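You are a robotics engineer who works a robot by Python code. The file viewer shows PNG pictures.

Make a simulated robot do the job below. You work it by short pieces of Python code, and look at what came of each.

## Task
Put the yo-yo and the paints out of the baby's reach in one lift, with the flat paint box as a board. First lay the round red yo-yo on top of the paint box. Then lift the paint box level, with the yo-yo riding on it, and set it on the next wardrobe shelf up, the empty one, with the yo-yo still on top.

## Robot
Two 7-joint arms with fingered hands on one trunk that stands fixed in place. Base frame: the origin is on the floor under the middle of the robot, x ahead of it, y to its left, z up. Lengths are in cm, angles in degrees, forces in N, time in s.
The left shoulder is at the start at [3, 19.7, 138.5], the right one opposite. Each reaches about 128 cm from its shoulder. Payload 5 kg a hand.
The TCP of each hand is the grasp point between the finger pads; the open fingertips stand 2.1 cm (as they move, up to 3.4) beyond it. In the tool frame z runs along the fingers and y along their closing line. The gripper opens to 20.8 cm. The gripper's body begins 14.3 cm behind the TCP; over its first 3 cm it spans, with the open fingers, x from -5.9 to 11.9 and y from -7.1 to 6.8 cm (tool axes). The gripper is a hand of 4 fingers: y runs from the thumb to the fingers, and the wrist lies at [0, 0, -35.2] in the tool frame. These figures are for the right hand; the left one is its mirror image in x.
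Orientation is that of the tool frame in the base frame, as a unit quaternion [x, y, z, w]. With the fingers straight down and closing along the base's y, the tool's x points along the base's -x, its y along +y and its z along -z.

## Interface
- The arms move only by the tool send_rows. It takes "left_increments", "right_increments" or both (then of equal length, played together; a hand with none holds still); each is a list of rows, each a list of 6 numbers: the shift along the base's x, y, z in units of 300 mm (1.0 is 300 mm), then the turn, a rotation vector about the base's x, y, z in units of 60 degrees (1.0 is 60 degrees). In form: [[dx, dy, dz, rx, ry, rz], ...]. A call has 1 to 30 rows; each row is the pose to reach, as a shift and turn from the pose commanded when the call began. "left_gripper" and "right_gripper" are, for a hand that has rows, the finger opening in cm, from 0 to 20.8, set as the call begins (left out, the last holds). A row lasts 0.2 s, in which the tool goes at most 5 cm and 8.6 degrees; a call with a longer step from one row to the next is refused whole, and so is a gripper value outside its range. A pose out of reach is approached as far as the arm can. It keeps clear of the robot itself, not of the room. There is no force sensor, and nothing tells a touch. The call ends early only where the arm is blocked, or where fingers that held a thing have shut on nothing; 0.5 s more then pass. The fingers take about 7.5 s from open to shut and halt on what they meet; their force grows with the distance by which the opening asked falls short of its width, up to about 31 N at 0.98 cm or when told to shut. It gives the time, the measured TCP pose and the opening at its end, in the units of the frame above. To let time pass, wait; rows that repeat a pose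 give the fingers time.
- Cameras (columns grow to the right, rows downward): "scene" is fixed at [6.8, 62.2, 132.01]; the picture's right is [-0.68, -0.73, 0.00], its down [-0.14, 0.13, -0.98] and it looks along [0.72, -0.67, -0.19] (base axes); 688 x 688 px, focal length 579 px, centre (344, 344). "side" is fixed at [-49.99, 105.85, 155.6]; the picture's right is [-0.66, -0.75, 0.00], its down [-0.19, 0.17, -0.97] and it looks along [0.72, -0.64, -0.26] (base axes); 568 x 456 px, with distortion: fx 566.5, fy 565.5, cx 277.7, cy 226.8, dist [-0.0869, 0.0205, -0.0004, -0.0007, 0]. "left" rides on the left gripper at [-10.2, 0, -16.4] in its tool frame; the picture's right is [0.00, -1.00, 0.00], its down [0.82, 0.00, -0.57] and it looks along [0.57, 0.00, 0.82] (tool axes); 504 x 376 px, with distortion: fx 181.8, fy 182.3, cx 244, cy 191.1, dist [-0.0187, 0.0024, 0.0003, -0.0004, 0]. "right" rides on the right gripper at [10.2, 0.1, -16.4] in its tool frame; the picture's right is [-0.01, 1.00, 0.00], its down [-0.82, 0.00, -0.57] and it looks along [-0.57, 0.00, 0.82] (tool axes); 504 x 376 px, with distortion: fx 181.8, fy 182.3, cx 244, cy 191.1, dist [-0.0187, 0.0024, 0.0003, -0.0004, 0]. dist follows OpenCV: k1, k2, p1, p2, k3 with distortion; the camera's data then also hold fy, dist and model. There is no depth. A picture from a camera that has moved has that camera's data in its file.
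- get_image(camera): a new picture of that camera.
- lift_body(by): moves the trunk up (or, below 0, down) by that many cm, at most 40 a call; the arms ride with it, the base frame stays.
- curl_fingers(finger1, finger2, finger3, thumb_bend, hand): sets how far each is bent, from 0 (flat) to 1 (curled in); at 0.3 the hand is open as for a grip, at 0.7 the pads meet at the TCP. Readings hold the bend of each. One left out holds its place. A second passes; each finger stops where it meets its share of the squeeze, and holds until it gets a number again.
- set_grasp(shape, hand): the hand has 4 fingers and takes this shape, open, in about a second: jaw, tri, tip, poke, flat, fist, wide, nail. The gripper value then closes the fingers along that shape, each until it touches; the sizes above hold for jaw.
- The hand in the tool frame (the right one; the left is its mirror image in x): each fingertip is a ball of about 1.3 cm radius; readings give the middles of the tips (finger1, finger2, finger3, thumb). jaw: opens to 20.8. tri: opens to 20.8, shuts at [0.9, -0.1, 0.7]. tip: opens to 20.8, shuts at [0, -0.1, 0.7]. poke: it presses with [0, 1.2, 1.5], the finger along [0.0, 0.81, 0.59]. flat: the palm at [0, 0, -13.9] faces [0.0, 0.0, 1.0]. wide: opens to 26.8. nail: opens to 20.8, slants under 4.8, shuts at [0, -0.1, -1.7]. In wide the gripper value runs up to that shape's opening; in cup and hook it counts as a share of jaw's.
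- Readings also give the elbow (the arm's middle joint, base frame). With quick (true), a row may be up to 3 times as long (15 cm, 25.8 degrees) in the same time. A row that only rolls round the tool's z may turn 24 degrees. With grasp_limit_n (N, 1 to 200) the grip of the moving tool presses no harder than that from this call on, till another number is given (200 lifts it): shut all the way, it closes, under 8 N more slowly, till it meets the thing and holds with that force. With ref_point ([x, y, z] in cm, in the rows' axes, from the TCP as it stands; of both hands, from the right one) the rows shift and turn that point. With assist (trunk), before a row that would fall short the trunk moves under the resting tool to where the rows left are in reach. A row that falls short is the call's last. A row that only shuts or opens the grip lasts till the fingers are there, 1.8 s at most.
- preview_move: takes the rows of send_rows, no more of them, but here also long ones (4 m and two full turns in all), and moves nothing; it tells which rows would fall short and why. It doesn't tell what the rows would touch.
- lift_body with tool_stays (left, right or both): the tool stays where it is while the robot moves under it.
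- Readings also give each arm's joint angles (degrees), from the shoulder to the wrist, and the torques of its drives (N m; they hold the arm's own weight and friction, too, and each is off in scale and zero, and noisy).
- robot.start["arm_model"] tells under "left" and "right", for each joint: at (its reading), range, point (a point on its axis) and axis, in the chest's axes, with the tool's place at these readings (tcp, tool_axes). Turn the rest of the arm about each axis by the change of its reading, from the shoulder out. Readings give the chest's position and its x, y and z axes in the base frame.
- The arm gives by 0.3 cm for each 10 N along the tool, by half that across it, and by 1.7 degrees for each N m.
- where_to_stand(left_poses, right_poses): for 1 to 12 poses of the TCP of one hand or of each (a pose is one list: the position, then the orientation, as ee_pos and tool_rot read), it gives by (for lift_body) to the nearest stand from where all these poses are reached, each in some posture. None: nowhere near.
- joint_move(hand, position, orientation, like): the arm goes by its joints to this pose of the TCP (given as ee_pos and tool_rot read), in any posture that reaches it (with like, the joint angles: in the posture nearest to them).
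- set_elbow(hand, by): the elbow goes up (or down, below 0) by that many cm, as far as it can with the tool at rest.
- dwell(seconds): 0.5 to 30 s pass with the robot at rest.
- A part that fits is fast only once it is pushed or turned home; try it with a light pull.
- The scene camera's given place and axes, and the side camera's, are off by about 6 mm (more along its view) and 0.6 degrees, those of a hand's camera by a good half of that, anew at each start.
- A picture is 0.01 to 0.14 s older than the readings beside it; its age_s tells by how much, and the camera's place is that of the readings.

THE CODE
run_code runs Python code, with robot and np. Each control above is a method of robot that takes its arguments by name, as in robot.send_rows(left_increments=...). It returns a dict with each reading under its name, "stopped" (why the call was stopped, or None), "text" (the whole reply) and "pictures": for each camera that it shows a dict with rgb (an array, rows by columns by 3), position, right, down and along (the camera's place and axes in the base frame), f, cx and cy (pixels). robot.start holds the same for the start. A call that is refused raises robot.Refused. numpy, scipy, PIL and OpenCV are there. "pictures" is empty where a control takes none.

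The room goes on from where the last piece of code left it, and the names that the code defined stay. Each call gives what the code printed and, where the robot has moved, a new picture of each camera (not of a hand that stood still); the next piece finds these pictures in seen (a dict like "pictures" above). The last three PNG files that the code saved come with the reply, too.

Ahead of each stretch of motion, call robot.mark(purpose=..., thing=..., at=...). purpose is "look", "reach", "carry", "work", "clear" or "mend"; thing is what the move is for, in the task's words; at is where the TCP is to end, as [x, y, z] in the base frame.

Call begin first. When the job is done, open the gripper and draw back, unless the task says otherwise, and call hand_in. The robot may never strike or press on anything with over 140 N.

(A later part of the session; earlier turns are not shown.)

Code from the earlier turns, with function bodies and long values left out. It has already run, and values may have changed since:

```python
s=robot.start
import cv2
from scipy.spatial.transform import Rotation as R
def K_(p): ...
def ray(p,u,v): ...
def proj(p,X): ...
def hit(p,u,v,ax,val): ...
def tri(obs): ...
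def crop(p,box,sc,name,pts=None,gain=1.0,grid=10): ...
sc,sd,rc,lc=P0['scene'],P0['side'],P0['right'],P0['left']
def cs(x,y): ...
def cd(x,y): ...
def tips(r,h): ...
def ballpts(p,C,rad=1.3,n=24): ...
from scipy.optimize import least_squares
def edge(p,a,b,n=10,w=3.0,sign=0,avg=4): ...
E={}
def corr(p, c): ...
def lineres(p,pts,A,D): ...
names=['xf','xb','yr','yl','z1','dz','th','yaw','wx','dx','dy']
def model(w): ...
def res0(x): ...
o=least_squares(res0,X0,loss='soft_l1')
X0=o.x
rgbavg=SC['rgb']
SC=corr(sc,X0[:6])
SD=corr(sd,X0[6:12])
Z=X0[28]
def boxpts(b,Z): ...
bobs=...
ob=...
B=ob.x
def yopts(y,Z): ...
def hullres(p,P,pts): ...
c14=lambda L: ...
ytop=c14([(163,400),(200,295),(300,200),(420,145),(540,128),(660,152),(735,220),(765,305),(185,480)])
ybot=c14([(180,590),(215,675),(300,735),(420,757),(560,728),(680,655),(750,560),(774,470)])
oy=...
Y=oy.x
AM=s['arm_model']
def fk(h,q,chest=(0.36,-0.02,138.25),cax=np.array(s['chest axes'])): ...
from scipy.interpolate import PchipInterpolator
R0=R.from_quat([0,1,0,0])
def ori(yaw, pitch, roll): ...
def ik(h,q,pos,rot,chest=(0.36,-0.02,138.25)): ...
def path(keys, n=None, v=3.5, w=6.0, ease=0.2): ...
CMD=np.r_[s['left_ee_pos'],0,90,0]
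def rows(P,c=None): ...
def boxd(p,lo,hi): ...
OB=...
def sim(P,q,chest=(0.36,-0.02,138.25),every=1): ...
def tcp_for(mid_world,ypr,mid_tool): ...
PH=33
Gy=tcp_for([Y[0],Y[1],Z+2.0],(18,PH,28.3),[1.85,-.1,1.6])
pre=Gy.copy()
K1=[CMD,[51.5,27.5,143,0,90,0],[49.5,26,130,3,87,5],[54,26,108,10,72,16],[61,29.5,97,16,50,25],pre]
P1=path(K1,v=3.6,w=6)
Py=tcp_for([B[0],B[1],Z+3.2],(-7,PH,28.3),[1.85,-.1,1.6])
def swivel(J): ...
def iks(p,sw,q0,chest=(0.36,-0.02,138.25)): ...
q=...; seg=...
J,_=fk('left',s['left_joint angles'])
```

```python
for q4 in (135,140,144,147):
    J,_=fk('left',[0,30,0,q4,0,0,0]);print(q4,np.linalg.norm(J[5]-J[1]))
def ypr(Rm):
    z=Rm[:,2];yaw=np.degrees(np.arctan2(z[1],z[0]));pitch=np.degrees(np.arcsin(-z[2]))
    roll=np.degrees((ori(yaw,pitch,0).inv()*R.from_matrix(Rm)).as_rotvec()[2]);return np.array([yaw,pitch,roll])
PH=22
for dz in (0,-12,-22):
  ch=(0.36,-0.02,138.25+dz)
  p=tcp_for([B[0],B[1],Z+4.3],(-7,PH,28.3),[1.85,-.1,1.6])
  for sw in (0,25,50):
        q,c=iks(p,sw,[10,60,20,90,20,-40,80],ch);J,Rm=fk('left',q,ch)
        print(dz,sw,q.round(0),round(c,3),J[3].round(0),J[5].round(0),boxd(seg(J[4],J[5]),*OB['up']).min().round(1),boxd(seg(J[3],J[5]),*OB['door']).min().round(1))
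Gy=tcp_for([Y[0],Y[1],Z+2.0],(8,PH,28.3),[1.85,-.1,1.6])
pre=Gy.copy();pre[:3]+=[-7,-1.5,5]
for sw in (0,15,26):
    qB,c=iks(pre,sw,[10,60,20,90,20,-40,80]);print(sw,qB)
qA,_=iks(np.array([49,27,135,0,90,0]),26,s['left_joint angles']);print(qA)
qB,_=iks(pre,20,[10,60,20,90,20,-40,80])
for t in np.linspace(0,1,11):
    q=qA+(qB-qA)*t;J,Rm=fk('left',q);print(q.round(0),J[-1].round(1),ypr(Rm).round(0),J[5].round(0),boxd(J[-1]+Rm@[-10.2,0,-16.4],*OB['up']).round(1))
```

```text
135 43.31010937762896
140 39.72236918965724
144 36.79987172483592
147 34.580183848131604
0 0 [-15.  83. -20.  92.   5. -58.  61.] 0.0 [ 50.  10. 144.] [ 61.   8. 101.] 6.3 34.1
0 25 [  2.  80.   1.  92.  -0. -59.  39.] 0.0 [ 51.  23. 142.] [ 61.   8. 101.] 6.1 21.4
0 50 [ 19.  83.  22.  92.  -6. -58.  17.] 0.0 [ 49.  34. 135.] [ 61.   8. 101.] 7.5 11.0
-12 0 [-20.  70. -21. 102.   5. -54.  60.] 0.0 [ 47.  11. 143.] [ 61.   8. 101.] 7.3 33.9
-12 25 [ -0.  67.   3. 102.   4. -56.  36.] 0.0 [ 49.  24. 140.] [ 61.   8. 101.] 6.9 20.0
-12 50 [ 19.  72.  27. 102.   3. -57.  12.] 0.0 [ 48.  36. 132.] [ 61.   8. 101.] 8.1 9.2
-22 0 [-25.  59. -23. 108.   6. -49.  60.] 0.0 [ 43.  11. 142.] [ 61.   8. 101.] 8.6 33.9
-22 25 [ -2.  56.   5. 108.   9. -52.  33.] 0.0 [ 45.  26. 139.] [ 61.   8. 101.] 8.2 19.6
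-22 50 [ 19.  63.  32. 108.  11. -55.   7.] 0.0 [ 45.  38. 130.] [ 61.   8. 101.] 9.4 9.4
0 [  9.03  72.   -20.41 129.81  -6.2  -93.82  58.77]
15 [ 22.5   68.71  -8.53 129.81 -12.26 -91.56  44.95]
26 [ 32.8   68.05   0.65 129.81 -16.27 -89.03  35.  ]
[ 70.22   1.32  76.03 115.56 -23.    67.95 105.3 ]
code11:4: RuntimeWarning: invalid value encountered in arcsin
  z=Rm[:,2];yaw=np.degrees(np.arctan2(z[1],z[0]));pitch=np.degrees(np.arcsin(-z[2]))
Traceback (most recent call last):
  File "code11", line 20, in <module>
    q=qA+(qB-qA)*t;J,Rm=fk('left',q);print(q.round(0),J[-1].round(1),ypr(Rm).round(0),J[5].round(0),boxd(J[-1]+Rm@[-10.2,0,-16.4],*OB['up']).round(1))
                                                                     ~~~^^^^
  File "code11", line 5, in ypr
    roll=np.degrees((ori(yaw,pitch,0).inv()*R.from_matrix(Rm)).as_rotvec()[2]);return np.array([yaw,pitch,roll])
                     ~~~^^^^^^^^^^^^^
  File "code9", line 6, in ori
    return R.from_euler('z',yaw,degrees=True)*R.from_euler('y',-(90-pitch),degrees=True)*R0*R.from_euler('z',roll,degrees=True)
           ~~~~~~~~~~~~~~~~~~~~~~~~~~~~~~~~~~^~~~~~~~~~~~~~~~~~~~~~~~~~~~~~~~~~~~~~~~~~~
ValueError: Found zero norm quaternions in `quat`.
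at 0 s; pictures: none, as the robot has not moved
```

```python
def ypr(Rm):
    z=Rm[:,2]/np.linalg.norm(Rm[:,2]);yaw=np.degrees(np.arctan2(z[1],z[0]));pitch=np.degrees(np.arcsin(np.clip(-z[2],-1,1)))
    roll=np.degrees((ori(yaw,pitch,0).inv()*R.from_matrix(Rm)).as_rotvec()[2]);return np.array([yaw,pitch,roll])
ch=(0.36,-0.02,138.25-22)
qA=sim(path([CMD,[48,27.5,145.8,0,90,0]]),s['left_joint angles'],every=99)
pre=Gy.copy();pre[:3]+=[-2.5,-0.5,6.5]
qB,_=iks(pre,26,[30,50,5,140,0,-80,40],ch)
for t in np.linspace(0,1,11):
    q=qA+(qB-qA)*t;J,Rm=fk('left',q,ch);print(q.round(0),J[-1].round(1),ypr(Rm).round(0),J[5].round(0),boxd(J[-1]+Rm@[-10.2,0,-16.4],*OB['up']).round(1),swivel(J).round(0))
for sw in (50,60,70,80):
    p=tcp_for([B[0],B[1],Z+4.3],(0,PH,28.3),[1.85,-.1,1.6])
    q,c=iks(p,sw,[10,60,20,90,20,-40,80],ch);J,Rm=fk('left',q,ch)
    print(sw,q.round(0),round(c,3),J[3].round(0),J[5].round(0),boxd(seg(J[4],J[5]),*OB['up']).min().round(1),boxd(seg(J[3],J[5]),*OB['door']).min().round(1))
```

```text
0 [ 56.  29. 146.   0.  90.   0.] [ -2.   6.   4.  94. -21.  82. 100.] e0.000 el [ 13.  35. 183.] {'fore': (14.3, 'door'), 'hand': (8.7, 'top'), 'cam': (6.2, 'top'), 'tcp': (13.4, 'top')}
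3 [ 48.  28. 146.   0.  90.   0.] [ -3.  -3.   5. 106. -20.  81. 102.] e0.000 el [  4.  36. 184.] {'fore': (17.1, 'door'), 'hand': (17.1, 'door'), 'cam': (9.2, 'top'), 'tcp': (17.1, 'door')}
[ -3.  -3.   5. 106. -20.  81. 102.] [ 48.   27.5 123.8] [54. 90. 54.] [ 48.  28. 159.] 22.4 27.0
[ -0.   1.   6. 109. -18.  66.  96.] [ 54.4  25.  117.8] [-33.  82. -27.] [ 50.  28. 153.] 16.5 25.0
[  3.   4.   6. 113. -16.  51.  89.] [ 59.9  22.8 112.3] [-32.  75. -21.] [ 52.  28. 146.] 11.8 24.0
[  6.   8.   7. 117. -15.  36.  82.] [ 64.6  21.2 107.5] [-30.  67. -15.] [ 53.  28. 140.] 7.5 23.0
[ 10.  12.   8. 120. -13.  21.  75.] [ 68.4  20.3 103.3] [-28.  60.  -9.] [ 53.  29. 134.] 3.7 23.0
[ 13.  16.   8. 124. -11.   6.  68.] [71.4 20.2 99.9] [-24.  52.  -3.] [ 52.  29. 128.] 0.2 23.0
[ 16.  20.   9. 128. -10.  -9.  62.] [73.5 21.2 97.1] [-19.  45.   3.] [ 50.  29. 122.] 1.1 23.0
[ 19.  24.   9. 131.  -8. -24.  55.] [74.5 23.1 95. ] [-13.  39.   9.] [ 48.  29. 117.] 3.9 23.0
[ 23.  28.  10. 135.  -6. -39.  48.] [74.5 25.8 93.5] [-7. 33. 15.] [ 45.  29. 113.] 6.4 24.0
[ 26.  31.  10. 138.  -5. -54.  41.] [73.2 29.3 92.6] [ 0. 27. 22.] [ 42.  29. 109.] 8.7 25.0
[ 29.  35.  11. 142.  -3. -69.  35.] [70.8 33.3 92.4] [ 8. 22. 28.] [ 38.  29. 106.] 11.5 26.0
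50 [ 15.  64.  31. 106.  18. -63.   7.] 0.0 [ 47.  35. 130.] [ 61.   3. 101.] 8.9 11.0
60 [ 22.  69.  40. 106.  16. -65.  -1.] 0.0 [ 46.  38. 125.] [ 61.   3. 101.] 9.9 8.4
70 [ 28.  74.  49. 106.  14. -67. -10.] 0.0 [ 46.  41. 120.] [ 61.   3. 101.] 11.5 7.3
80 [ 33.  80.  56. 106.  12. -69. -19.] 0.0 [ 45.  43. 114.] [ 61.   3. 101.] 13.8 7.4
at 0 s; pictures: none, as the robot has not moved
```

```python
LOG=[]
def show(r):
    LOG.append(r)
    print('stopped',r['stopped'],'t',r['time'])
    for k in ('left_ee_pos','left_tool_rot','left_opening','left_bend','left_fingertips','left_joint angles','left_joint torques','left_elbow','right_ee_pos','chest position'): print(' ',k,r.get(k))
    print('  ypr',ypr(R.from_quat(r['left_tool_rot']).as_matrix()))
    return r
robot.mark(purpose='reach',thing='the round red yo-yo',at=[float(v) for v in Gy[:3].round(1)])
P=path([CMD,[48,29.1,145.8,0,90,0]],n=5,ease=.3)
fr=(CMD[0]-P[:,0])/(CMD[0]-P[-1,0])
r=show(robot.send_rows(left_increments=rows(P),right_increments=[[float(-6*f/30),0,0,0,0,0] for f in fr],left_gripper=6.2))
CMD=P[-1].copy()
if r['stopped'] is None and r['left_ee_pos'][0]<48.6 and r['right_ee_pos'][0]<46.6:
    r=show(robot.lift_body(by=-22));print(r['text'])
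```

```text
stopped None t 2.3
  left_ee_pos [47.62, 29.06, 146.07]
  left_tool_rot [0.0, 1.0, 0.001, 0.001]
  left_opening 7.41
  left_bend [0.57, 0.57, 0.57, 0.54]
  left_fingertips [[-3.73, 4.5, 0.92], [-0.02, 4.46, 0.95], [3.68, 4.42, 0.95], [0.03, -5.76, 0.67]]
  left_joint angles [-2.7, -4.4, 4.6, 105.6, -19.7, 81.9, 100.5]
  left_joint torques [-7.44, -17.19, 7.54, -19.46, -0.21, 0.03, -0.01]
  left_elbow [3.73, 35.51, 183.62]
  right_ee_pos [45.52, -18.83, 142.71]
  chest position [0.29, 0.02, 138.21]
  ypr [45.   89.84 45.  ]
stopped None t 5.7
  left_ee_pos [47.79, 29.12, 124.09]
  left_tool_rot [0.001, 1.0, 0.001, 0.0]
  left_opening 6.17
  left_bend [0.58, 0.58, 0.58, 0.58]
  left_fingertips [[-3.65, 4.31, 0.81], [-0.01, 4.25, 0.71], [3.78, 4.3, 0.77], [0.03, -4.55, 0.57]]
  left_joint angles [-2.4, -4.3, 4.9, 105.4, -19.7, 82.0, 100.5]
  left_joint torques [-7.39, -17.97, 7.0, -19.08, -0.22, 0.11, -0.16]
  left_elbow [3.81, 36.03, 161.66]
  right_ee_pos [45.65, -18.87, 120.63]
  chest position [0.2, 0.09, 116.33]
  ypr [89.94 89.89 90.06]
time: 5.7
left_ee_pos: [47.79, 29.12, 124.09]
left_tool_rot: [0.001, 1.0, 0.001, 0.0]
left_opening: 6.17
left_shape: jaw
left_bend: [0.58, 0.58, 0.58, 0.58]
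left_fingertips: [[-3.65, 4.31, 0.81], [-0.01, 4.25, 0.71], [3.78, 4.3, 0.77], [0.03, -4.55, 0.57]]
left_joint angles: [-2.4, -4.3, 4.9, 105.4, -19.7, 82.0, 100.5]
left_joint torques: [-7.39, -17.97, 7.0, -19.08, -0.22, 0.11, -0.16]
left_elbow: [3.81, 36.03, 161.66]
right_ee_pos: [45.65, -18.87, 120.63]
right_tool_rot: [0.0, 1.0, 0.0, -0.001]
right_opening: 20.78
right_shape: jaw
right_bend: [0.3, 0.3, 0.3, 0.3]
right_fingertips: [[3.65, 11.56, 0.91], [0.09, 11.63, 0.88], [-3.68, 11.6, 0.96], [-0.02, -11.93, 0.46]]
right_joint angles: [-2.1, -3.3, 16.0, 112.9, -18.6, 77.3, -66.7]
right_joint torques: [-9.61, -15.07, 9.34, -25.3, 0.06, -0.08, 0.05]
right_elbow: [4.18, -35.12, 161.97]
trunk travel left (down, up): [-1.7, 47.3]
chest position: [0.2, 0.09, 116.33]
chest axes: [[1.0, 0.0, -0.0022], [0.0, 1.0, -0.0003], [0.0022, 0.0003, 1.0]]
at 6 s; pictures: scene, right, left, side
```

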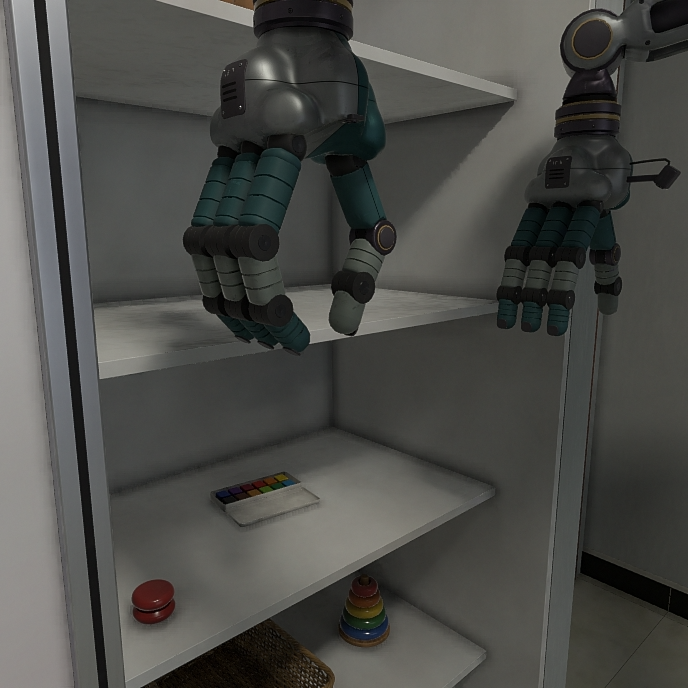

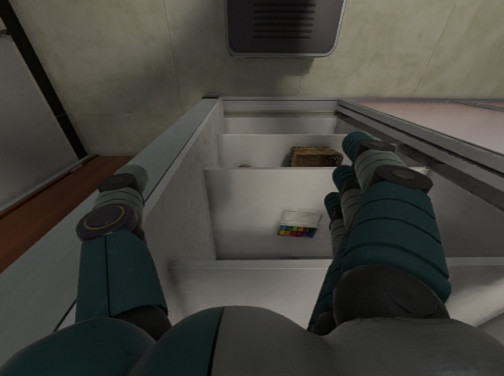

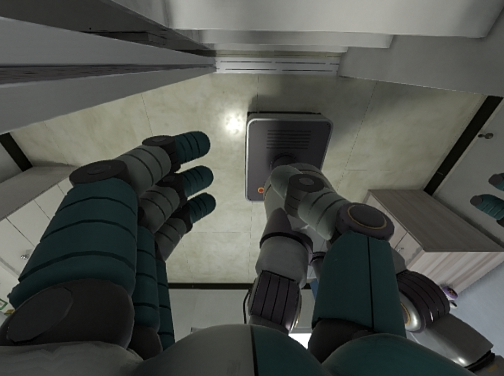

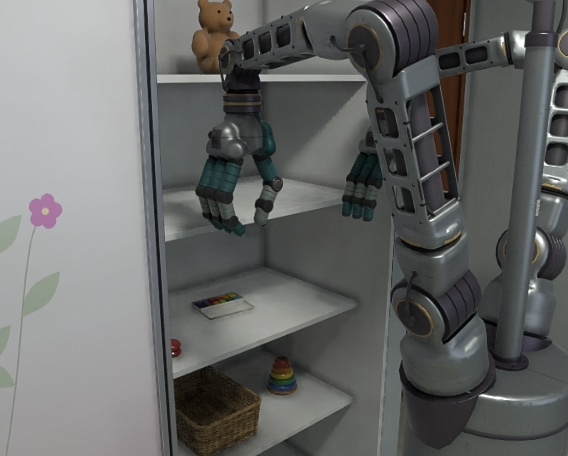

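```python
S1=dict(seen);r1=r
sc1,sd1,rc1,lc1=corr(S1['scene'],X0[:6]),corr(S1['side'],X0[6:12]),corr(S1['right'],X0[12:18]),corr(S1['left'],X0[18:24])
TL1,TR1=tips(r1,'left'),tips(r1,'right')
crop(sc1,(170,100,420,370),5,'a.png',np.vstack([ballpts(sc1,c,1.5 if i==3 else 1.3) for i,c in enumerate(TL1)]),gain=2)
J,_=fk('left',r1['left_joint angles'],r1['chest position'])
crop(sd1,(180,0,400,245),5,'b.png',np.vstack([ballpts(sd1,c,1.5 if i==3 else 1.3,n=12) for i,c in enumerate(TL1)]+[ballpts(sd1,J[5]+(J[4]-J[5])*t,4) for t in (0,.5,.9)]),gain=1.6)
crop(rc1,(195,155,345,275),8,'c.png',proj(rc1,np.array(list(boxpts(B,Z).values()))),gain=1.8)
```

```text
at 6 s; pictures: a.png, b.png, c.png
```

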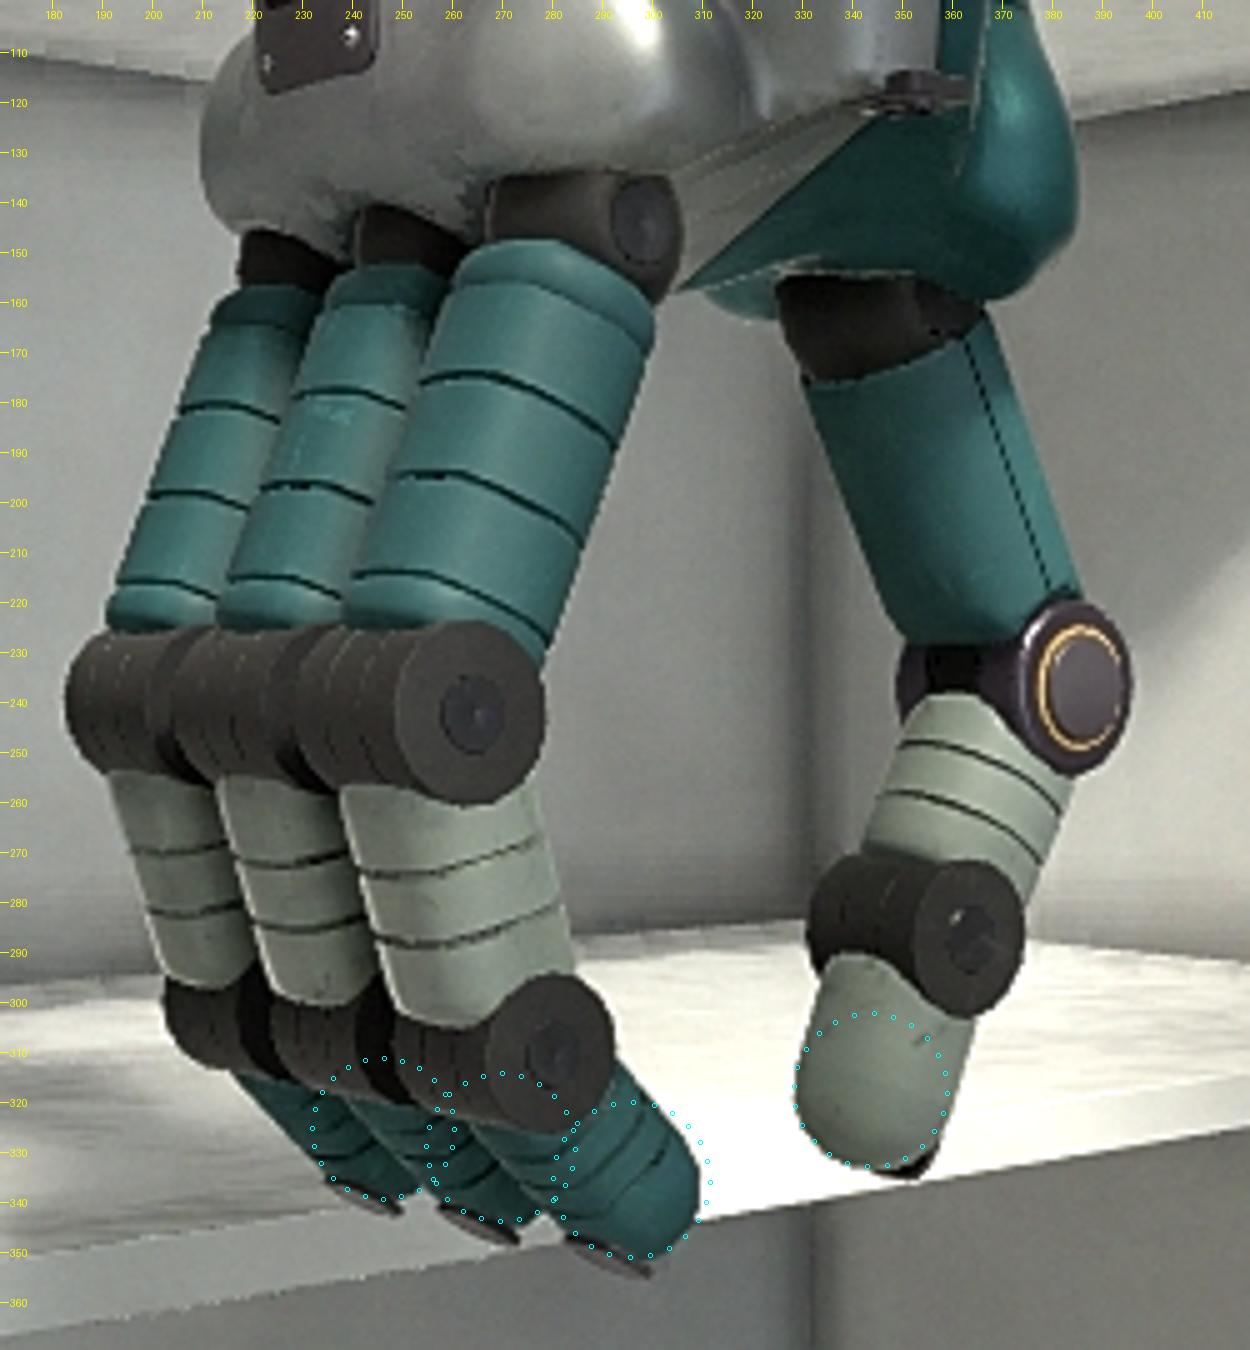

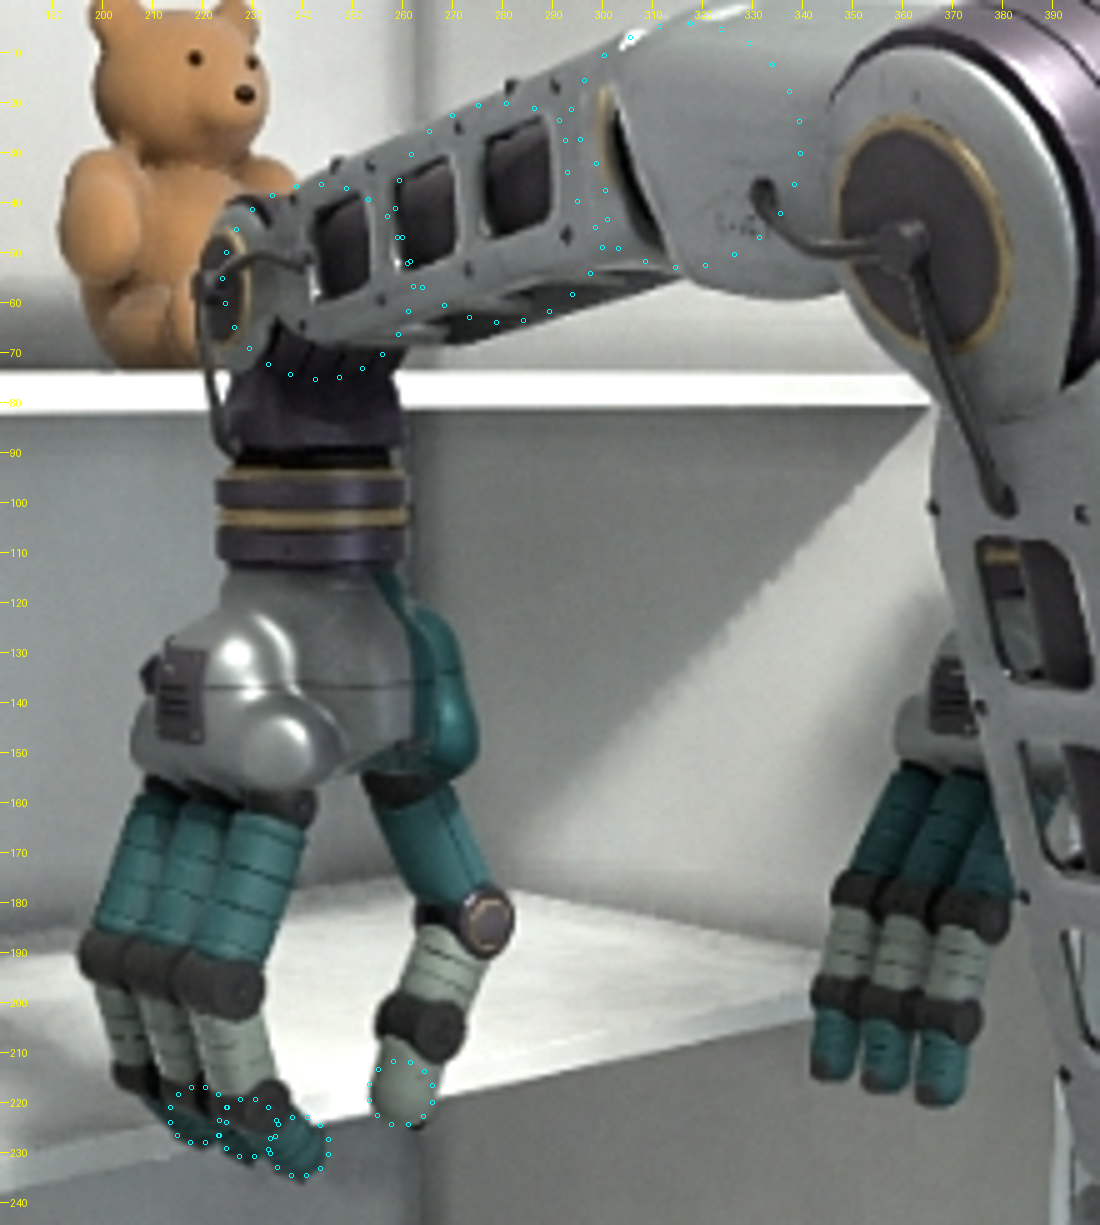

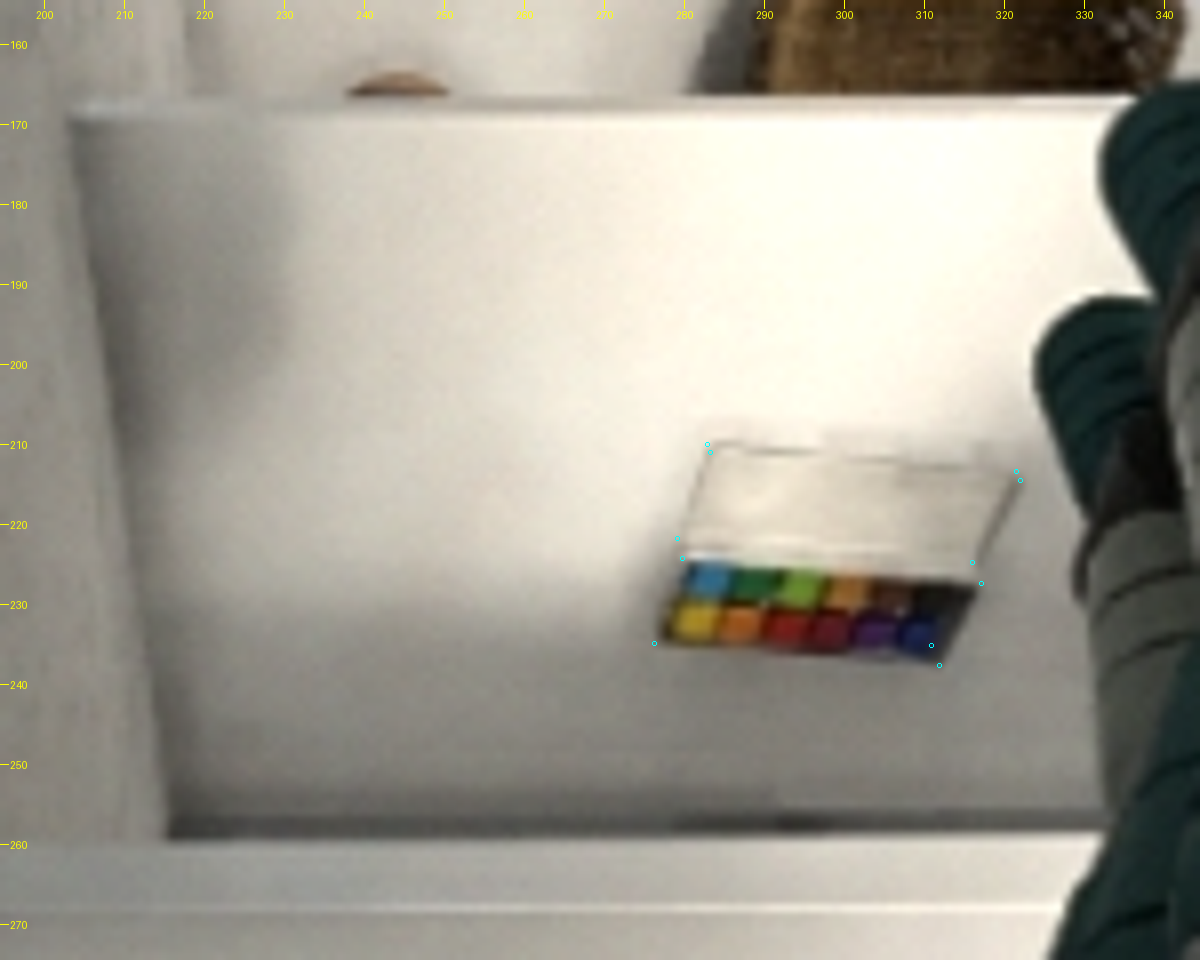

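```python
def toolhit(p,r,u,v,x):
    Rm=R.from_quat(r['left_tool_rot']).as_matrix();o,d=ray(p,u,v);o=Rm.T@(o-r['left_ee_pos']);d=Rm.T@d
    return o+d*(x-o[0])/d[0]
c5=lambda x,y:(170+x/5-.5,100+y/5-.5)
for n,(x,y),tx,(xt,yt) in [('th dist',(968,938),1.55,(965,862)),('th mid',(1082,687),1.95,(1075,600)),('f3 dist',(552,1052),5.3,(552,973)),('f3 mid',(472,713),5.55,(472,621)),('f3 base',(640,222),5.3,(640,175))]:
    a=toolhit(sc1,r1,*c5(x,y),tx);print(n,a,np.linalg.norm(a-toolhit(sc1,r1,*c5(xt,yt),tx)))
for n,(u,v),tx in [('th dist',(332.6,76),1.55),('th mid',(318,21),1.95),('f3 dist',(146.5,17),5.3)]:
    print('open',n,toolhit(SC,s,u,v,tx))
```

```text
th dist [ 1.55 -5.7  -2.46] 1.4671629887069992
th mid [ 1.95 -8.37 -7.21] 1.6721963599356162
f3 dist [ 5.3   7.   -1.78] 1.2250683949367331
f3 mid [ 5.55  8.52 -6.98] 1.3286319759511451
f3 base [  5.3    5.05 -14.24] 0.6770726499400739
open th dist [  1.55 -11.39  -2.62]
open th mid [ 1.95 -9.02 -7.51]
open f3 dist [ 5.3  11.42 -2.47]
at 6 s; pictures: none, as the robot has not moved
```

```python
from scipy.interpolate import CubicSpline
PH=25;ch=tuple(r1['chest position'])
CMD=np.array([47.85,29.1,124.05,0,90,0])
MID=np.array([1.87,-.12,.68])
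Gy=tcp_for([Y[0],Y[1],Z+2.05],(8,PH,28.3),MID)
pre=Gy.copy();pre[:3]+=[-3,-0.5,6]
qA=np.array(r1['left_joint angles'])
qB,_=iks(pre,26,[30,40,5,140,0,-80,40],ch);print(qB)
def midq(W,sw,q5,q7):
    o=least_squares(lambda q:np.r_[fk('left',np.r_[q,0,0,0],ch)[0][5]-W,.3*(swivel(fk('left',np.r_[q,0,0,0],ch)[0])-sw)],[15,10,5,135]);return np.r_[o.x,q5,0,q7]
qM=midq([39.5,31,127],25,-10,66);print(qM)
cs_=CubicSpline([0,.55,1],[qA,qM,qB],bc_type='natural')
n=26;t=(np.arange(n)+.5)/n;sp=np.minimum(1,np.minimum(t,1-t)/.15);u=np.cumsum(sp)/sp.sum()
J0,_=fk('left',qA,ch);off=CMD[:3]-J0[-1];print(off)
P2=[]
for a in u:
    J,Rm=fk('left',cs_(a),ch);P2.append(np.r_[J[-1]+off*(1-a),ypr(Rm)])
P2=np.array(P2);P2[-1]=pre
q=sim(P2,qA,ch)
def steps(P):
    Q=np.vstack([CMD,P]);return max(np.linalg.norm(np.diff(Q[:,:3],axis=0),axis=1)),max(np.degrees((ori(*Q[i+1,3:])*ori(*Q[i,3:]).inv()).magnitude()) for i in range(len(P)))
print(steps(P2),robot.preview_move(left_increments=rows(P2))['text'])
```

```text
[ 28.42  34.41  11.09 140.65  -0.51 -63.67  33.79]
[ 50.96   6.41  41.91 139.9  -10.     0.    66.  ]
[ 0.54  0.02 -0.37]
0 [ 48.  29. 124. -29.  90. -28.] [ -2.  -4.   5. 106. -20.  81. 100.] e0.000 el [  4.  36. 162.] {'fore': (15.6, 'door'), 'hand': (15.6, 'door'), 'cam': (15.0, 'door'), 'tcp': (15.7, 'door')}
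1 [ 49.  29. 122. -27.  89. -26.] [ -2.  -3.   4. 107. -20.  78.  99.] e0.000 el [  4.  36. 162.] {'fore': (15.7, 'door'), 'hand': (15.7, 'door'), 'cam': (15.4, 'door'), 'tcp': (15.8, 'door')}
2 [ 50.  28. 120. -28.  87. -25.] [ -2.  -3.   4. 109. -19.  74.  98.] e0.000 el [  4.  36. 162.] {'fore': (15.7, 'door'), 'hand': (15.7, 'door'), 'cam': (16.0, 'door'), 'tcp': (15.4, 'up')}
3 [ 51.  27. 118. -28.  84. -24.] [ -1.  -3.   3. 112. -19.  68.  96.] e0.000 el [  5.  36. 162.] {'fore': (15.8, 'door'), 'hand': (15.8, 'door'), 'cam': (16.8, 'door'), 'tcp': (14.2, 'up')}
4 [ 52.  26. 115. -29.  82. -22.] [ -1.  -2.   2. 116. -19.  61.  93.] e0.000 el [  5.  36. 162.] {'fore': (15.9, 'door'), 'hand': (15.9, 'door'), 'cam': (14.4, 'up'), 'tcp': (13.7, 'up')}
5 [ 53.  26. 112. -30.  79. -21.] [ -0.  -2.   2. 119. -18.  54.  91.] e0.000 el [  6.  36. 162.] {'fore': (16.0, 'door'), 'hand': (15.1, 'up'), 'cam': (12.1, 'up'), 'tcp': (14.0, 'up')}
6 [ 54.  25. 109. -30.  76. -19.] [  0.  -1.   1. 123. -17.  47.  88.] e0.000 el [  6.  36. 162.] {'fore': (16.1, 'door'), 'hand': (14.2, 'up'), 'cam': (10.1, 'up'), 'tcp': (14.7, 'up')}
7 [ 54.  24. 107. -30.  73. -18.] [  1.  -1.  -0. 126. -16.  41.  85.] e0.000 el [  7.  36. 161.] {'fore': (16.3, 'door'), 'hand': (13.8, 'up'), 'cam': (8.5, 'up'), 'tcp': (15.8, 'up')}
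8 [ 55.  24. 105. -30.  70. -16.] [  2.   0.  -1. 129. -15.  34.  82.] e0.000 el [  7.  36. 161.] {'fore': (16.5, 'door'), 'hand': (13.7, 'up'), 'cam': (7.4, 'up'), 'tcp': (16.9, 'up')}
9 [ 56.  23. 103. -29.  66. -14.] [  3.   1.  -2. 131. -13.  27.  78.] e0.000 el [  8.  36. 161.] {'fore': (16.8, 'door'), 'hand': (13.8, 'up'), 'cam': (6.8, 'up'), 'tcp': (17.9, 'up')}
10 [ 57.  23. 102. -28.  63. -12.] [  4.   2.  -2. 134.  -9.  20.  72.] e0.000 el [  9.  37. 161.] {'fore': (17.2, 'door'), 'hand': (14.0, 'up'), 'cam': (6.5, 'up'), 'tcp': (18.7, 'up')}
11 [ 58.  22. 101. -27.  59. -10.] [  5.   3.  -2. 136.  -3.  13.  64.] e0.000 el [  9.  37. 161.] {'fore': (17.5, 'door'), 'hand': (14.3, 'up'), 'cam': (6.5, 'up'), 'tcp': (19.2, 'up')}
12 [ 59.  22. 100. -25.  55.  -8.] [ 12.   4.   3. 138.  13.   7.  46.] e0.000 el [ 10.  37. 161.] {'fore': (17.9, 'door'), 'hand': (14.4, 'up'), 'cam': (6.6, 'up'), 'tcp': (19.4, 'up')}
13 [ 60.  22. 100. -23.  51.  -6.] [ 45.   6.  36. 140.  40.   1.  17.] e0.000 el [ 11.  40. 159.] {'fore': (18.2, 'door'), 'hand': (14.4, 'up'), 'cam': (6.7, 'up'), 'tcp': (19.5, 'up')}
14 [ 61.  23.  99. -21.  47.  -4.] [ 71.  14.  63. 141.  44.  -8.   8.] e0.000 el [ 11.  46. 156.] {'fore': (18.4, 'door'), 'hand': (14.3, 'up'), 'cam': (6.6, 'up'), 'tcp': (19.4, 'up')}
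15 [ 63.  23.  99. -19.  44.  -2.] [ 76.  21.  69. 142.  38. -16.   9.] e0.000 el [ 11.  51. 152.] {'fore': (18.5, 'door'), 'hand': (14.1, 'up'), 'cam': (6.4, 'up'), 'tcp': (19.5, 'up')}
16 [ 65.  24.  99. -16.  40.   0.] [ 77.  27.  71. 142.  33. -23.   9.] e0.000 el [ 12.  54. 149.] {'fore': (18.6, 'door'), 'hand': (14.0, 'up'), 'cam': (6.1, 'up'), 'tcp': (19.6, 'up')}
17 [ 66.  25.  98. -13.  37.   3.] [ 77.  32.  70. 142.  29. -30.   9.] e0.000 el [ 13.  57. 145.] {'fore': (18.5, 'door'), 'hand': (14.1, 'up'), 'cam': (5.8, 'up'), 'tcp': (20.0, 'up')}
18 [ 67.  26.  98. -10.  35.   5.] [ 76.  36.  69. 142.  24. -36.   8.] e0.000 el [ 14.  59. 142.] {'fore': (18.4, 'door'), 'hand': (14.5, 'up'), 'cam': (5.6, 'up'), 'tcp': (19.5, 'lw')}
19 [69. 28. 97. -7. 32.  9.] [ 74.  40.  67. 142.  20. -42.   8.] e0.000 el [ 15.  60. 140.] {'fore': (18.3, 'door'), 'hand': (14.4, 'door'), 'cam': (5.8, 'up'), 'tcp': (18.0, 'lw')}
20 [70. 29. 96. -3. 30. 13.] [ 72.  43.  64. 142.  16. -48.   6.] e0.000 el [ 17.  61. 137.] {'fore': (18.1, 'door'), 'hand': (14.0, 'door'), 'cam': (6.5, 'up'), 'tcp': (16.5, 'lw')}
21 [70. 31. 94.  1. 29. 17.] [ 70.  46.  60. 142.  13. -53.   4.] e0.000 el [ 18.  61. 135.] {'fore': (17.9, 'door'), 'hand': (13.6, 'door'), 'cam': (7.7, 'up'), 'tcp': (15.0, 'lw')}
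22 [71. 32. 93.  4. 27. 22.] [ 68.  48.  57. 141.  10. -59.   2.] e0.000 el [ 20.  61. 134.] {'fore': (17.8, 'door'), 'hand': (12.9, 'door'), 'cam': (9.1, 'up'), 'tcp': (13.6, 'lw')}
23 [71. 33. 92.  6. 26. 25.] [ 67.  50.  55. 141.   8. -62.   1.] e0.000 el [ 21.  61. 132.] {'fore': (17.7, 'door'), 'hand': (12.5, 'door'), 'cam': (10.2, 'up'), 'tcp': (12.6, 'lw')}
24 [71. 33. 92.  8. 25. 28.] [ 66.  50.  53. 141.   7. -65.  -1.] e0.000 el [ 22.  61. 132.] {'fore': (17.6, 'door'), 'hand': (12.2, 'door'), 'cam': (10.9, 'up'), 'tcp': (12.0, 'lw')}
25 [71. 33. 92.  8. 25. 28.] [ 65.  51.  53. 141.   6. -65.  -1.] e0.000 el [ 22.  61. 132.] {'fore': (17.6, 'door'), 'hand': (12.1, 'door'), 'cam': (11.2, 'up'), 'tcp': (11.8, 'lw')}
(np.float64(3.2591798331531803), np.float64(4.513628798357071)) every row is in reach
left fingertips at the last pose, as now bent (base frame): [[73.9, 35.9, 96.0], [72.2, 37.4, 93.0], [70.6, 38.9, 90.1], [71.4, 29.4, 89.3]]
at 6 s; pictures: scene, side
```

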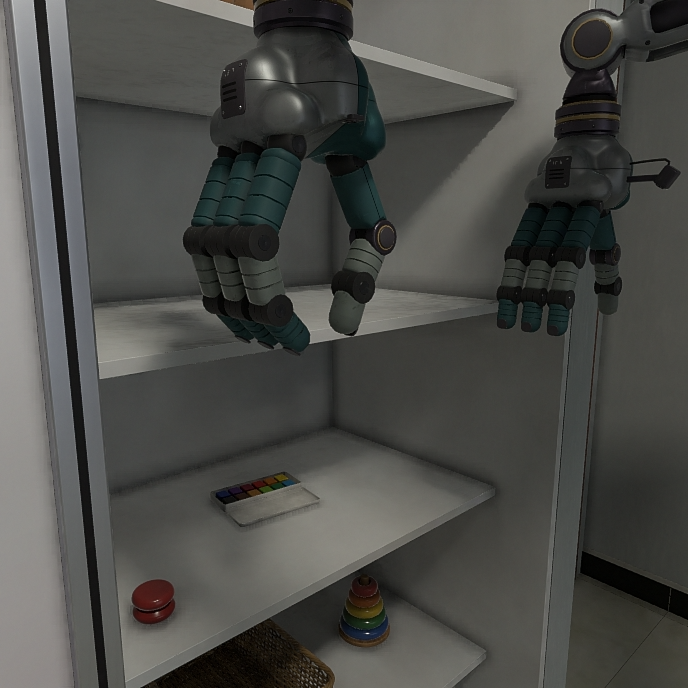

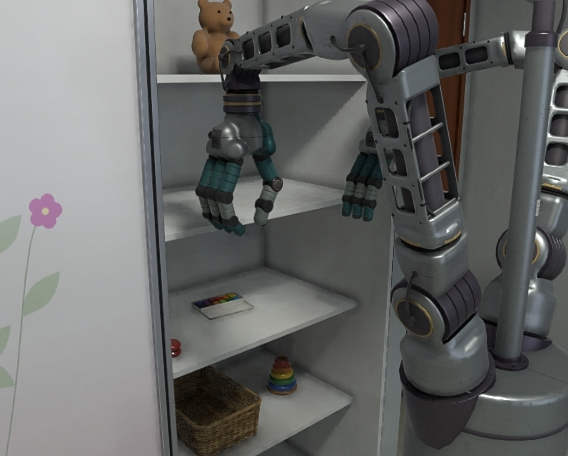

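```python
def armq(W,q3,q0):
    o=least_squares(lambda q:fk('left',[q[0],q[1],q3,q[2],0,0,0],ch)[0][5]-W,q0);return o.x
WA=fk('left',qA,ch)[0][5];WB=fk('left',qB,ch)[0][5];print(WA,WB)
n=24;t=(np.arange(n)+.5)/n;sp=np.minimum(1,np.minimum(t,1-t)/.15);u=np.cumsum(sp)/sp.sum()
fW=PchipInterpolator([0,.3,.6,1],[WA,[42,29.5,139],[39.5,29.7,121],WB])
f6=PchipInterpolator([0,.3,.6,1],[qA[5],48,2,qB[5]])
f5=PchipInterpolator([0,.3,.6,1],[qA[4],-20,-12,qB[4]])
f7=PchipInterpolator([0,.3,.6,1],[qA[6],88,66,qB[6]])
P2=[];q0=qA[[0,1,3]]
for a in u:
    q3=qA[2]+(qB[2]-qA[2])*a;q0=armq(fW(a),q3,q0)
    J,Rm=fk('left',[q0[0],q0[1],q3,q0[2],f5(a),f6(a),f7(a)],ch);P2.append(np.r_[J[-1]+off*(1-a),ypr(Rm)])
P2=np.array(P2);P2[-1]=pre
q=sim(P2,qA,ch)
print(steps(P2),robot.preview_move(left_increments=rows(P2))['text'])
```

```text
[ 47.31  29.1  159.64] [ 39.62  28.97 106.5 ]
0 [ 48.  29. 124. -81.  90. -81.] [ -2.  -4.   5. 106. -20.  81. 100.] e0.000 el [  4.  36. 162.] {'fore': (15.6, 'door'), 'hand': (15.6, 'door'), 'cam': (14.9, 'door'), 'tcp': (15.7, 'door')}
1 [ 47.  29. 122. -68.  90. -67.] [ -2.  -4.   4. 108. -20.  79. 100.] e0.000 el [  4.  36. 162.] {'fore': (15.7, 'door'), 'hand': (15.7, 'door'), 'cam': (15.0, 'door'), 'tcp': (15.8, 'door')}
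2 [ 47.  29. 120. -50.  90. -48.] [ -2.  -5.   4. 112. -20.  76.  99.] e0.000 el [  3.  36. 162.] {'fore': (16.0, 'door'), 'hand': (16.0, 'door'), 'cam': (15.2, 'door'), 'tcp': (16.1, 'door')}
3 [ 46.  29. 116. -44.  89. -40.] [ -1.  -5.   3. 116. -20.  71.  97.] e0.000 el [  3.  36. 162.] {'fore': (16.3, 'door'), 'hand': (16.3, 'door'), 'cam': (15.6, 'door'), 'tcp': (16.5, 'door')}
4 [ 46.  28. 113. -42.  88. -36.] [ -0.  -5.   2. 120. -20.  65.  95.] e0.000 el [  3.  36. 162.] {'fore': (16.7, 'door'), 'hand': (16.7, 'door'), 'cam': (14.5, 'up'), 'tcp': (17.0, 'door')}
5 [ 45.  28. 110. -41.  86. -34.] [  0.  -5.   1. 124. -21.  60.  93.] e0.000 el [  3.  36. 162.] {'fore': (17.0, 'door'), 'hand': (17.0, 'door'), 'cam': (12.9, 'up'), 'tcp': (17.6, 'door')}
6 [ 45.  27. 107. -41.  85. -31.] [  1.  -4.  -0. 128. -21.  54.  91.] e0.000 el [  4.  36. 162.] {'fore': (17.4, 'door'), 'hand': (17.4, 'door'), 'cam': (11.7, 'up'), 'tcp': (18.2, 'door')}
7 [ 46.  27. 104. -41.  83. -29.] [  1.  -3.  -1. 131. -21.  47.  88.] e0.000 el [  5.  36. 162.] {'fore': (17.7, 'door'), 'hand': (17.7, 'door'), 'cam': (11.1, 'up'), 'tcp': (18.8, 'door')}
8 [ 46.  26. 101. -42.  80. -28.] [  2.  -1.  -2. 134. -20.  40.  85.] e0.000 el [  6.  36. 161.] {'fore': (18.0, 'door'), 'hand': (18.0, 'door'), 'cam': (11.1, 'up'), 'tcp': (19.6, 'door')}
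9 [ 47.  24.  98. -43.  77. -27.] [  3.   1.  -3. 136. -18.  33.  81.] e0.000 el [  8.  37. 161.] {'fore': (18.3, 'door'), 'hand': (18.3, 'door'), 'cam': (11.2, 'up'), 'tcp': (20.8, 'door')}
10 [ 48.  23.  95. -43.  73. -26.] [  4.   4.  -4. 138. -15.  25.  76.] e0.000 el [ 10.  37. 161.] {'fore': (18.6, 'door'), 'hand': (18.6, 'door'), 'cam': (11.5, 'up'), 'tcp': (21.9, 'door')}
11 [ 49.  22.  93. -41.  70. -23.] [  6.   7.  -3. 140. -11.  18.  70.] e0.000 el [ 13.  37. 160.] {'fore': (18.9, 'door'), 'hand': (18.9, 'door'), 'cam': (12.0, 'up'), 'tcp': (22.9, 'door')}
12 [ 51.  21.  91. -38.  66. -19.] [ 11.  10.  -0. 141.  -6.  10.  62.] e0.000 el [ 15.  38. 159.] {'fore': (19.1, 'door'), 'hand': (19.1, 'door'), 'cam': (12.3, 'up'), 'tcp': (23.6, 'door')}
13 [ 53.  21.  90. -34.  62. -14.] [ 18.  13.   7. 142.  -2.   2.  56.] e0.000 el [ 17.  39. 158.] {'fore': (19.2, 'door'), 'hand': (19.0, 'door'), 'cam': (12.4, 'up'), 'tcp': (24.0, 'door')}
14 [ 56.  21.  89. -29.  58.  -9.] [ 24.  16.  12. 142.  -2.  -5.  53.] e0.000 el [ 19.  41. 156.] {'fore': (19.2, 'door'), 'hand': (18.7, 'door'), 'cam': (12.3, 'up'), 'tcp': (23.9, 'door')}
15 [ 59.  21.  88. -24.  54.  -4.] [ 26.  19.  13. 142.  -4. -13.  52.] e0.000 el [ 21.  42. 155.] {'fore': (19.2, 'door'), 'hand': (18.4, 'door'), 'cam': (12.2, 'up'), 'tcp': (23.4, 'door')}
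16 [ 61.  22.  88. -19.  50.   1.] [ 27.  22.  13. 142.  -5. -21.  51.] e0.000 el [ 23.  43. 154.] {'fore': (19.2, 'door'), 'hand': (17.9, 'door'), 'cam': (12.2, 'up'), 'tcp': (22.4, 'door')}
17 [ 64.  23.  88. -14.  45.   6.] [ 27.  25.  12. 142.  -5. -29.  49.] e0.000 el [ 25.  43. 152.] {'fore': (18.9, 'door'), 'hand': (17.2, 'door'), 'cam': (12.2, 'up'), 'tcp': (21.3, 'door')}
18 [66. 25. 88. -9. 41. 12.] [ 26.  27.  10. 142.  -5. -37.  47.] e0.000 el [ 26.  44. 151.] {'fore': (18.5, 'door'), 'hand': (16.4, 'door'), 'cam': (12.1, 'up'), 'tcp': (20.1, 'door')}
19 [68. 27. 89. -4. 36. 17.] [ 25.  30.   9. 141.  -4. -45.  44.] e0.000 el [ 28.  44. 150.] {'fore': (18.0, 'door'), 'hand': (15.5, 'door'), 'cam': (11.9, 'up'), 'tcp': (18.2, 'lw')}
20 [70. 30. 90.  1. 32. 22.] [ 24.  32.   7. 141.  -3. -53.  41.] e0.000 el [ 29.  44. 149.] {'fore': (17.4, 'door'), 'hand': (14.4, 'door'), 'cam': (11.7, 'up'), 'tcp': (15.6, 'lw')}
21 [71. 32. 91.  5. 28. 25.] [ 24.  33.   6. 141.  -2. -59.  39.] e0.000 el [ 30.  43. 148.] {'fore': (17.0, 'door'), 'hand': (13.1, 'door'), 'cam': (11.4, 'up'), 'tcp': (13.5, 'lw')}
22 [71. 33. 91.  7. 26. 28.] [ 23.  34.   6. 141.  -2. -63.  38.] e0.000 el [ 31.  43. 148.] {'fore': (16.7, 'door'), 'hand': (12.4, 'door'), 'cam': (11.2, 'up'), 'tcp': (12.3, 'lw')}
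23 [71. 33. 92.  8. 25. 28.] [ 23.  34.   5. 141.  -1. -64.  37.] e0.000 el [ 31.  43. 148.] {'fore': (16.7, 'door'), 'hand': (12.1, 'door'), 'cam': (11.2, 'up'), 'tcp': (11.8, 'lw')}
(np.float64(3.4172533285052586), np.float64(6.7818579524978055)) every row is in reach
left fingertips at the last pose, as now bent (base frame): [[73.9, 35.9, 96.0], [72.2, 37.4, 93.0], [70.6, 38.9, 90.1], [71.4, 29.4, 89.3]]
at 6 s; pictures: scene, side
```

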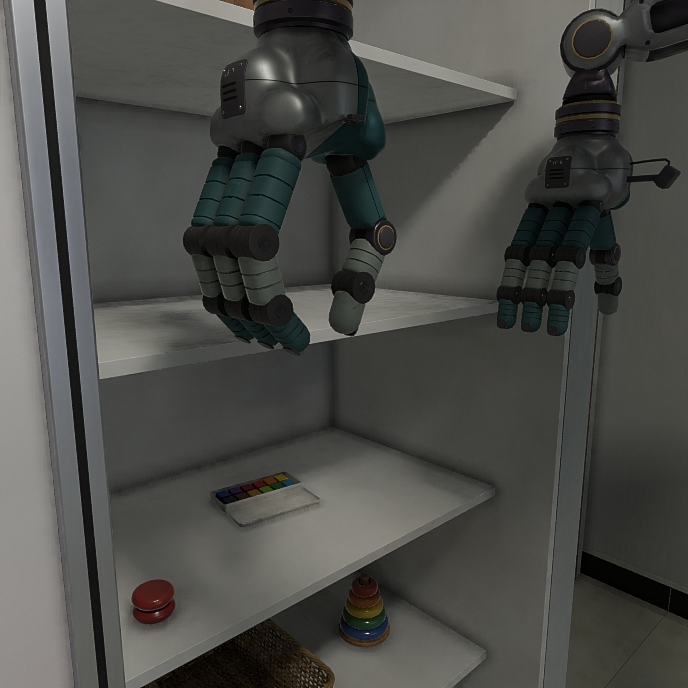

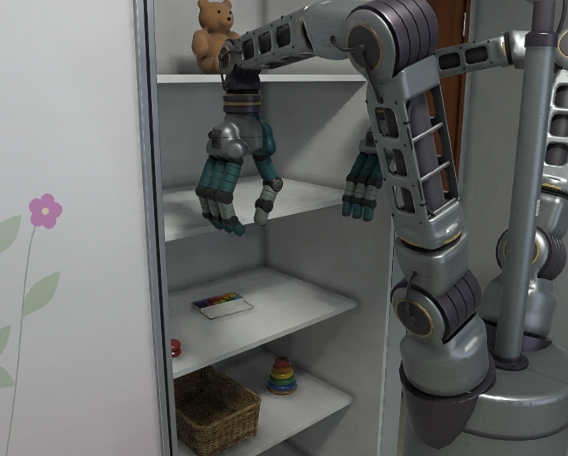

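```python
fW=PchipInterpolator([0,.3,.6,.8,1],[WA,[43,29.5,141.5],[40,29.7,125.3],[39.6,29.4,117],WB])
P2=[];q0=qA[[0,1,3]]
for a in u:
    q3=qA[2]+(qB[2]-qA[2])*a;q0=armq(fW(a),q3,q0)
    J,Rm=fk('left',[q0[0],q0[1],q3,q0[2],f5(a),f6(a),f7(a)],ch);P2.append(np.r_[J[-1]+off*(1-a),ypr(Rm)])
P2=np.array(P2);P2[-1]=pre
q=sim(P2,qA,ch,every=2)
camcl=min(boxd(p[:3]+ori(*p[3:]).apply([-10.2,0,-16.4]),*OB['up']) for p in P2)
pv=robot.preview_move(left_increments=rows(P2))['text'];print(steps(P2),P2[:,2].min(),camcl,pv)
if 'every row is in reach' in pv and P2[:,2].min()>90.5 and camcl>7.5 and abs(q[4])<30:
    r=show(robot.send_rows(left_increments=rows(P2),grasp_limit_n=12));CMD=P2[-1].copy();print(CMD)
```

```text
0 [ 48.  29. 124. -27.  90. -26.] [ -2.  -4.   5. 106. -20.  81. 100.] e0.000 el [  4.  36. 162.] {'fore': (15.6, 'door'), 'hand': (15.6, 'door'), 'cam': (14.9, 'door'), 'tcp': (15.6, 'door')}
2 [ 47.  29. 120. -20.  89. -19.] [ -2.  -4.   4. 111. -20.  76.  99.] e0.000 el [  3.  36. 162.] {'fore': (15.8, 'door'), 'hand': (15.8, 'door'), 'cam': (15.2, 'door'), 'tcp': (15.8, 'door')}
4 [ 47.  28. 114. -24.  86. -18.] [ -1.  -5.   2. 118. -20.  65.  95.] e0.000 el [  3.  36. 162.] {'fore': (16.3, 'door'), 'hand': (16.3, 'door'), 'cam': (15.1, 'up'), 'tcp': (16.4, 'door')}
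6 [ 48.  27. 109. -26.  82. -16.] [  0.  -4.   0. 125. -21.  54.  91.] e0.000 el [  4.  36. 162.] {'fore': (16.9, 'door'), 'hand': (16.8, 'door'), 'cam': (11.6, 'up'), 'tcp': (17.2, 'door')}
8 [ 50.  26. 104. -28.  77. -14.] [  1.  -2.  -1. 131. -20.  41.  85.] e0.000 el [  6.  36. 161.] {'fore': (17.5, 'door'), 'hand': (17.3, 'door'), 'cam': (9.4, 'up'), 'tcp': (18.6, 'door')}
10 [ 52.  23. 100. -30.  69. -12.] [  3.   1.  -3. 135. -17.  26.  77.] e0.000 el [  8.  37. 161.] {'fore': (18.1, 'door'), 'hand': (17.5, 'up'), 'cam': (8.6, 'up'), 'tcp': (20.9, 'door')}
12 [ 56.  22.  97. -27.  61.  -7.] [  6.   5.  -2. 139.  -8.  10.  65.] e0.000 el [ 12.  37. 160.] {'fore': (18.7, 'door'), 'hand': (17.4, 'up'), 'cam': (8.0, 'up'), 'tcp': (22.6, 'door')}
14 [ 60.  22.  95. -22.  53.  -0.] [ 23.  11.  14. 141.  -1.  -5.  53.] e0.000 el [ 15.  40. 158.] {'fore': (19.0, 'door'), 'hand': (16.9, 'up'), 'cam': (7.4, 'up'), 'tcp': (22.7, 'door')}
16 [ 64.  23.  95. -15.  44.   8.] [ 26.  16.  15. 142.  -5. -21.  51.] e0.000 el [ 19.  41. 156.] {'fore': (19.3, 'door'), 'hand': (16.3, 'up'), 'cam': (6.8, 'up'), 'tcp': (21.8, 'door')}
18 [68. 26. 94. -7. 36. 15.] [ 25.  22.  12. 142.  -4. -37.  46.] e0.000 el [ 23.  42. 154.] {'fore': (19.3, 'door'), 'hand': (16.1, 'door'), 'cam': (7.2, 'up'), 'tcp': (19.9, 'lw')}
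20 [70. 30. 93.  2. 29. 23.] [ 25.  29.   9. 142.  -3. -53.  40.] e0.000 el [ 28.  43. 150.] {'fore': (18.2, 'door'), 'hand': (14.3, 'door'), 'cam': (9.2, 'up'), 'tcp': (15.4, 'lw')}
22 [71. 33. 92.  7. 25. 28.] [ 24.  33.   7. 141.  -1. -63.  37.] e0.000 el [ 30.  44. 148.] {'fore': (16.9, 'door'), 'hand': (12.4, 'door'), 'cam': (10.9, 'up'), 'tcp': (12.3, 'lw')}
23 [71. 33. 92.  8. 25. 28.] [ 24.  34.   6. 141.  -1. -64.  37.] e0.000 el [ 31.  44. 147.] {'fore': (16.7, 'door'), 'hand': (12.1, 'door'), 'cam': (11.2, 'up'), 'tcp': (11.8, 'lw')}
(np.float64(2.9335205742103607), np.float64(5.338058167904911)) 91.61356768059413 6.789903753972357 every row is in reach
left fingertips at the last pose, as now bent (base frame): [[73.9, 35.9, 96.0], [72.2, 37.4, 93.0], [70.6, 38.9, 90.1], [71.4, 29.4, 89.3]]
at 6 s; pictures: scene, side
```

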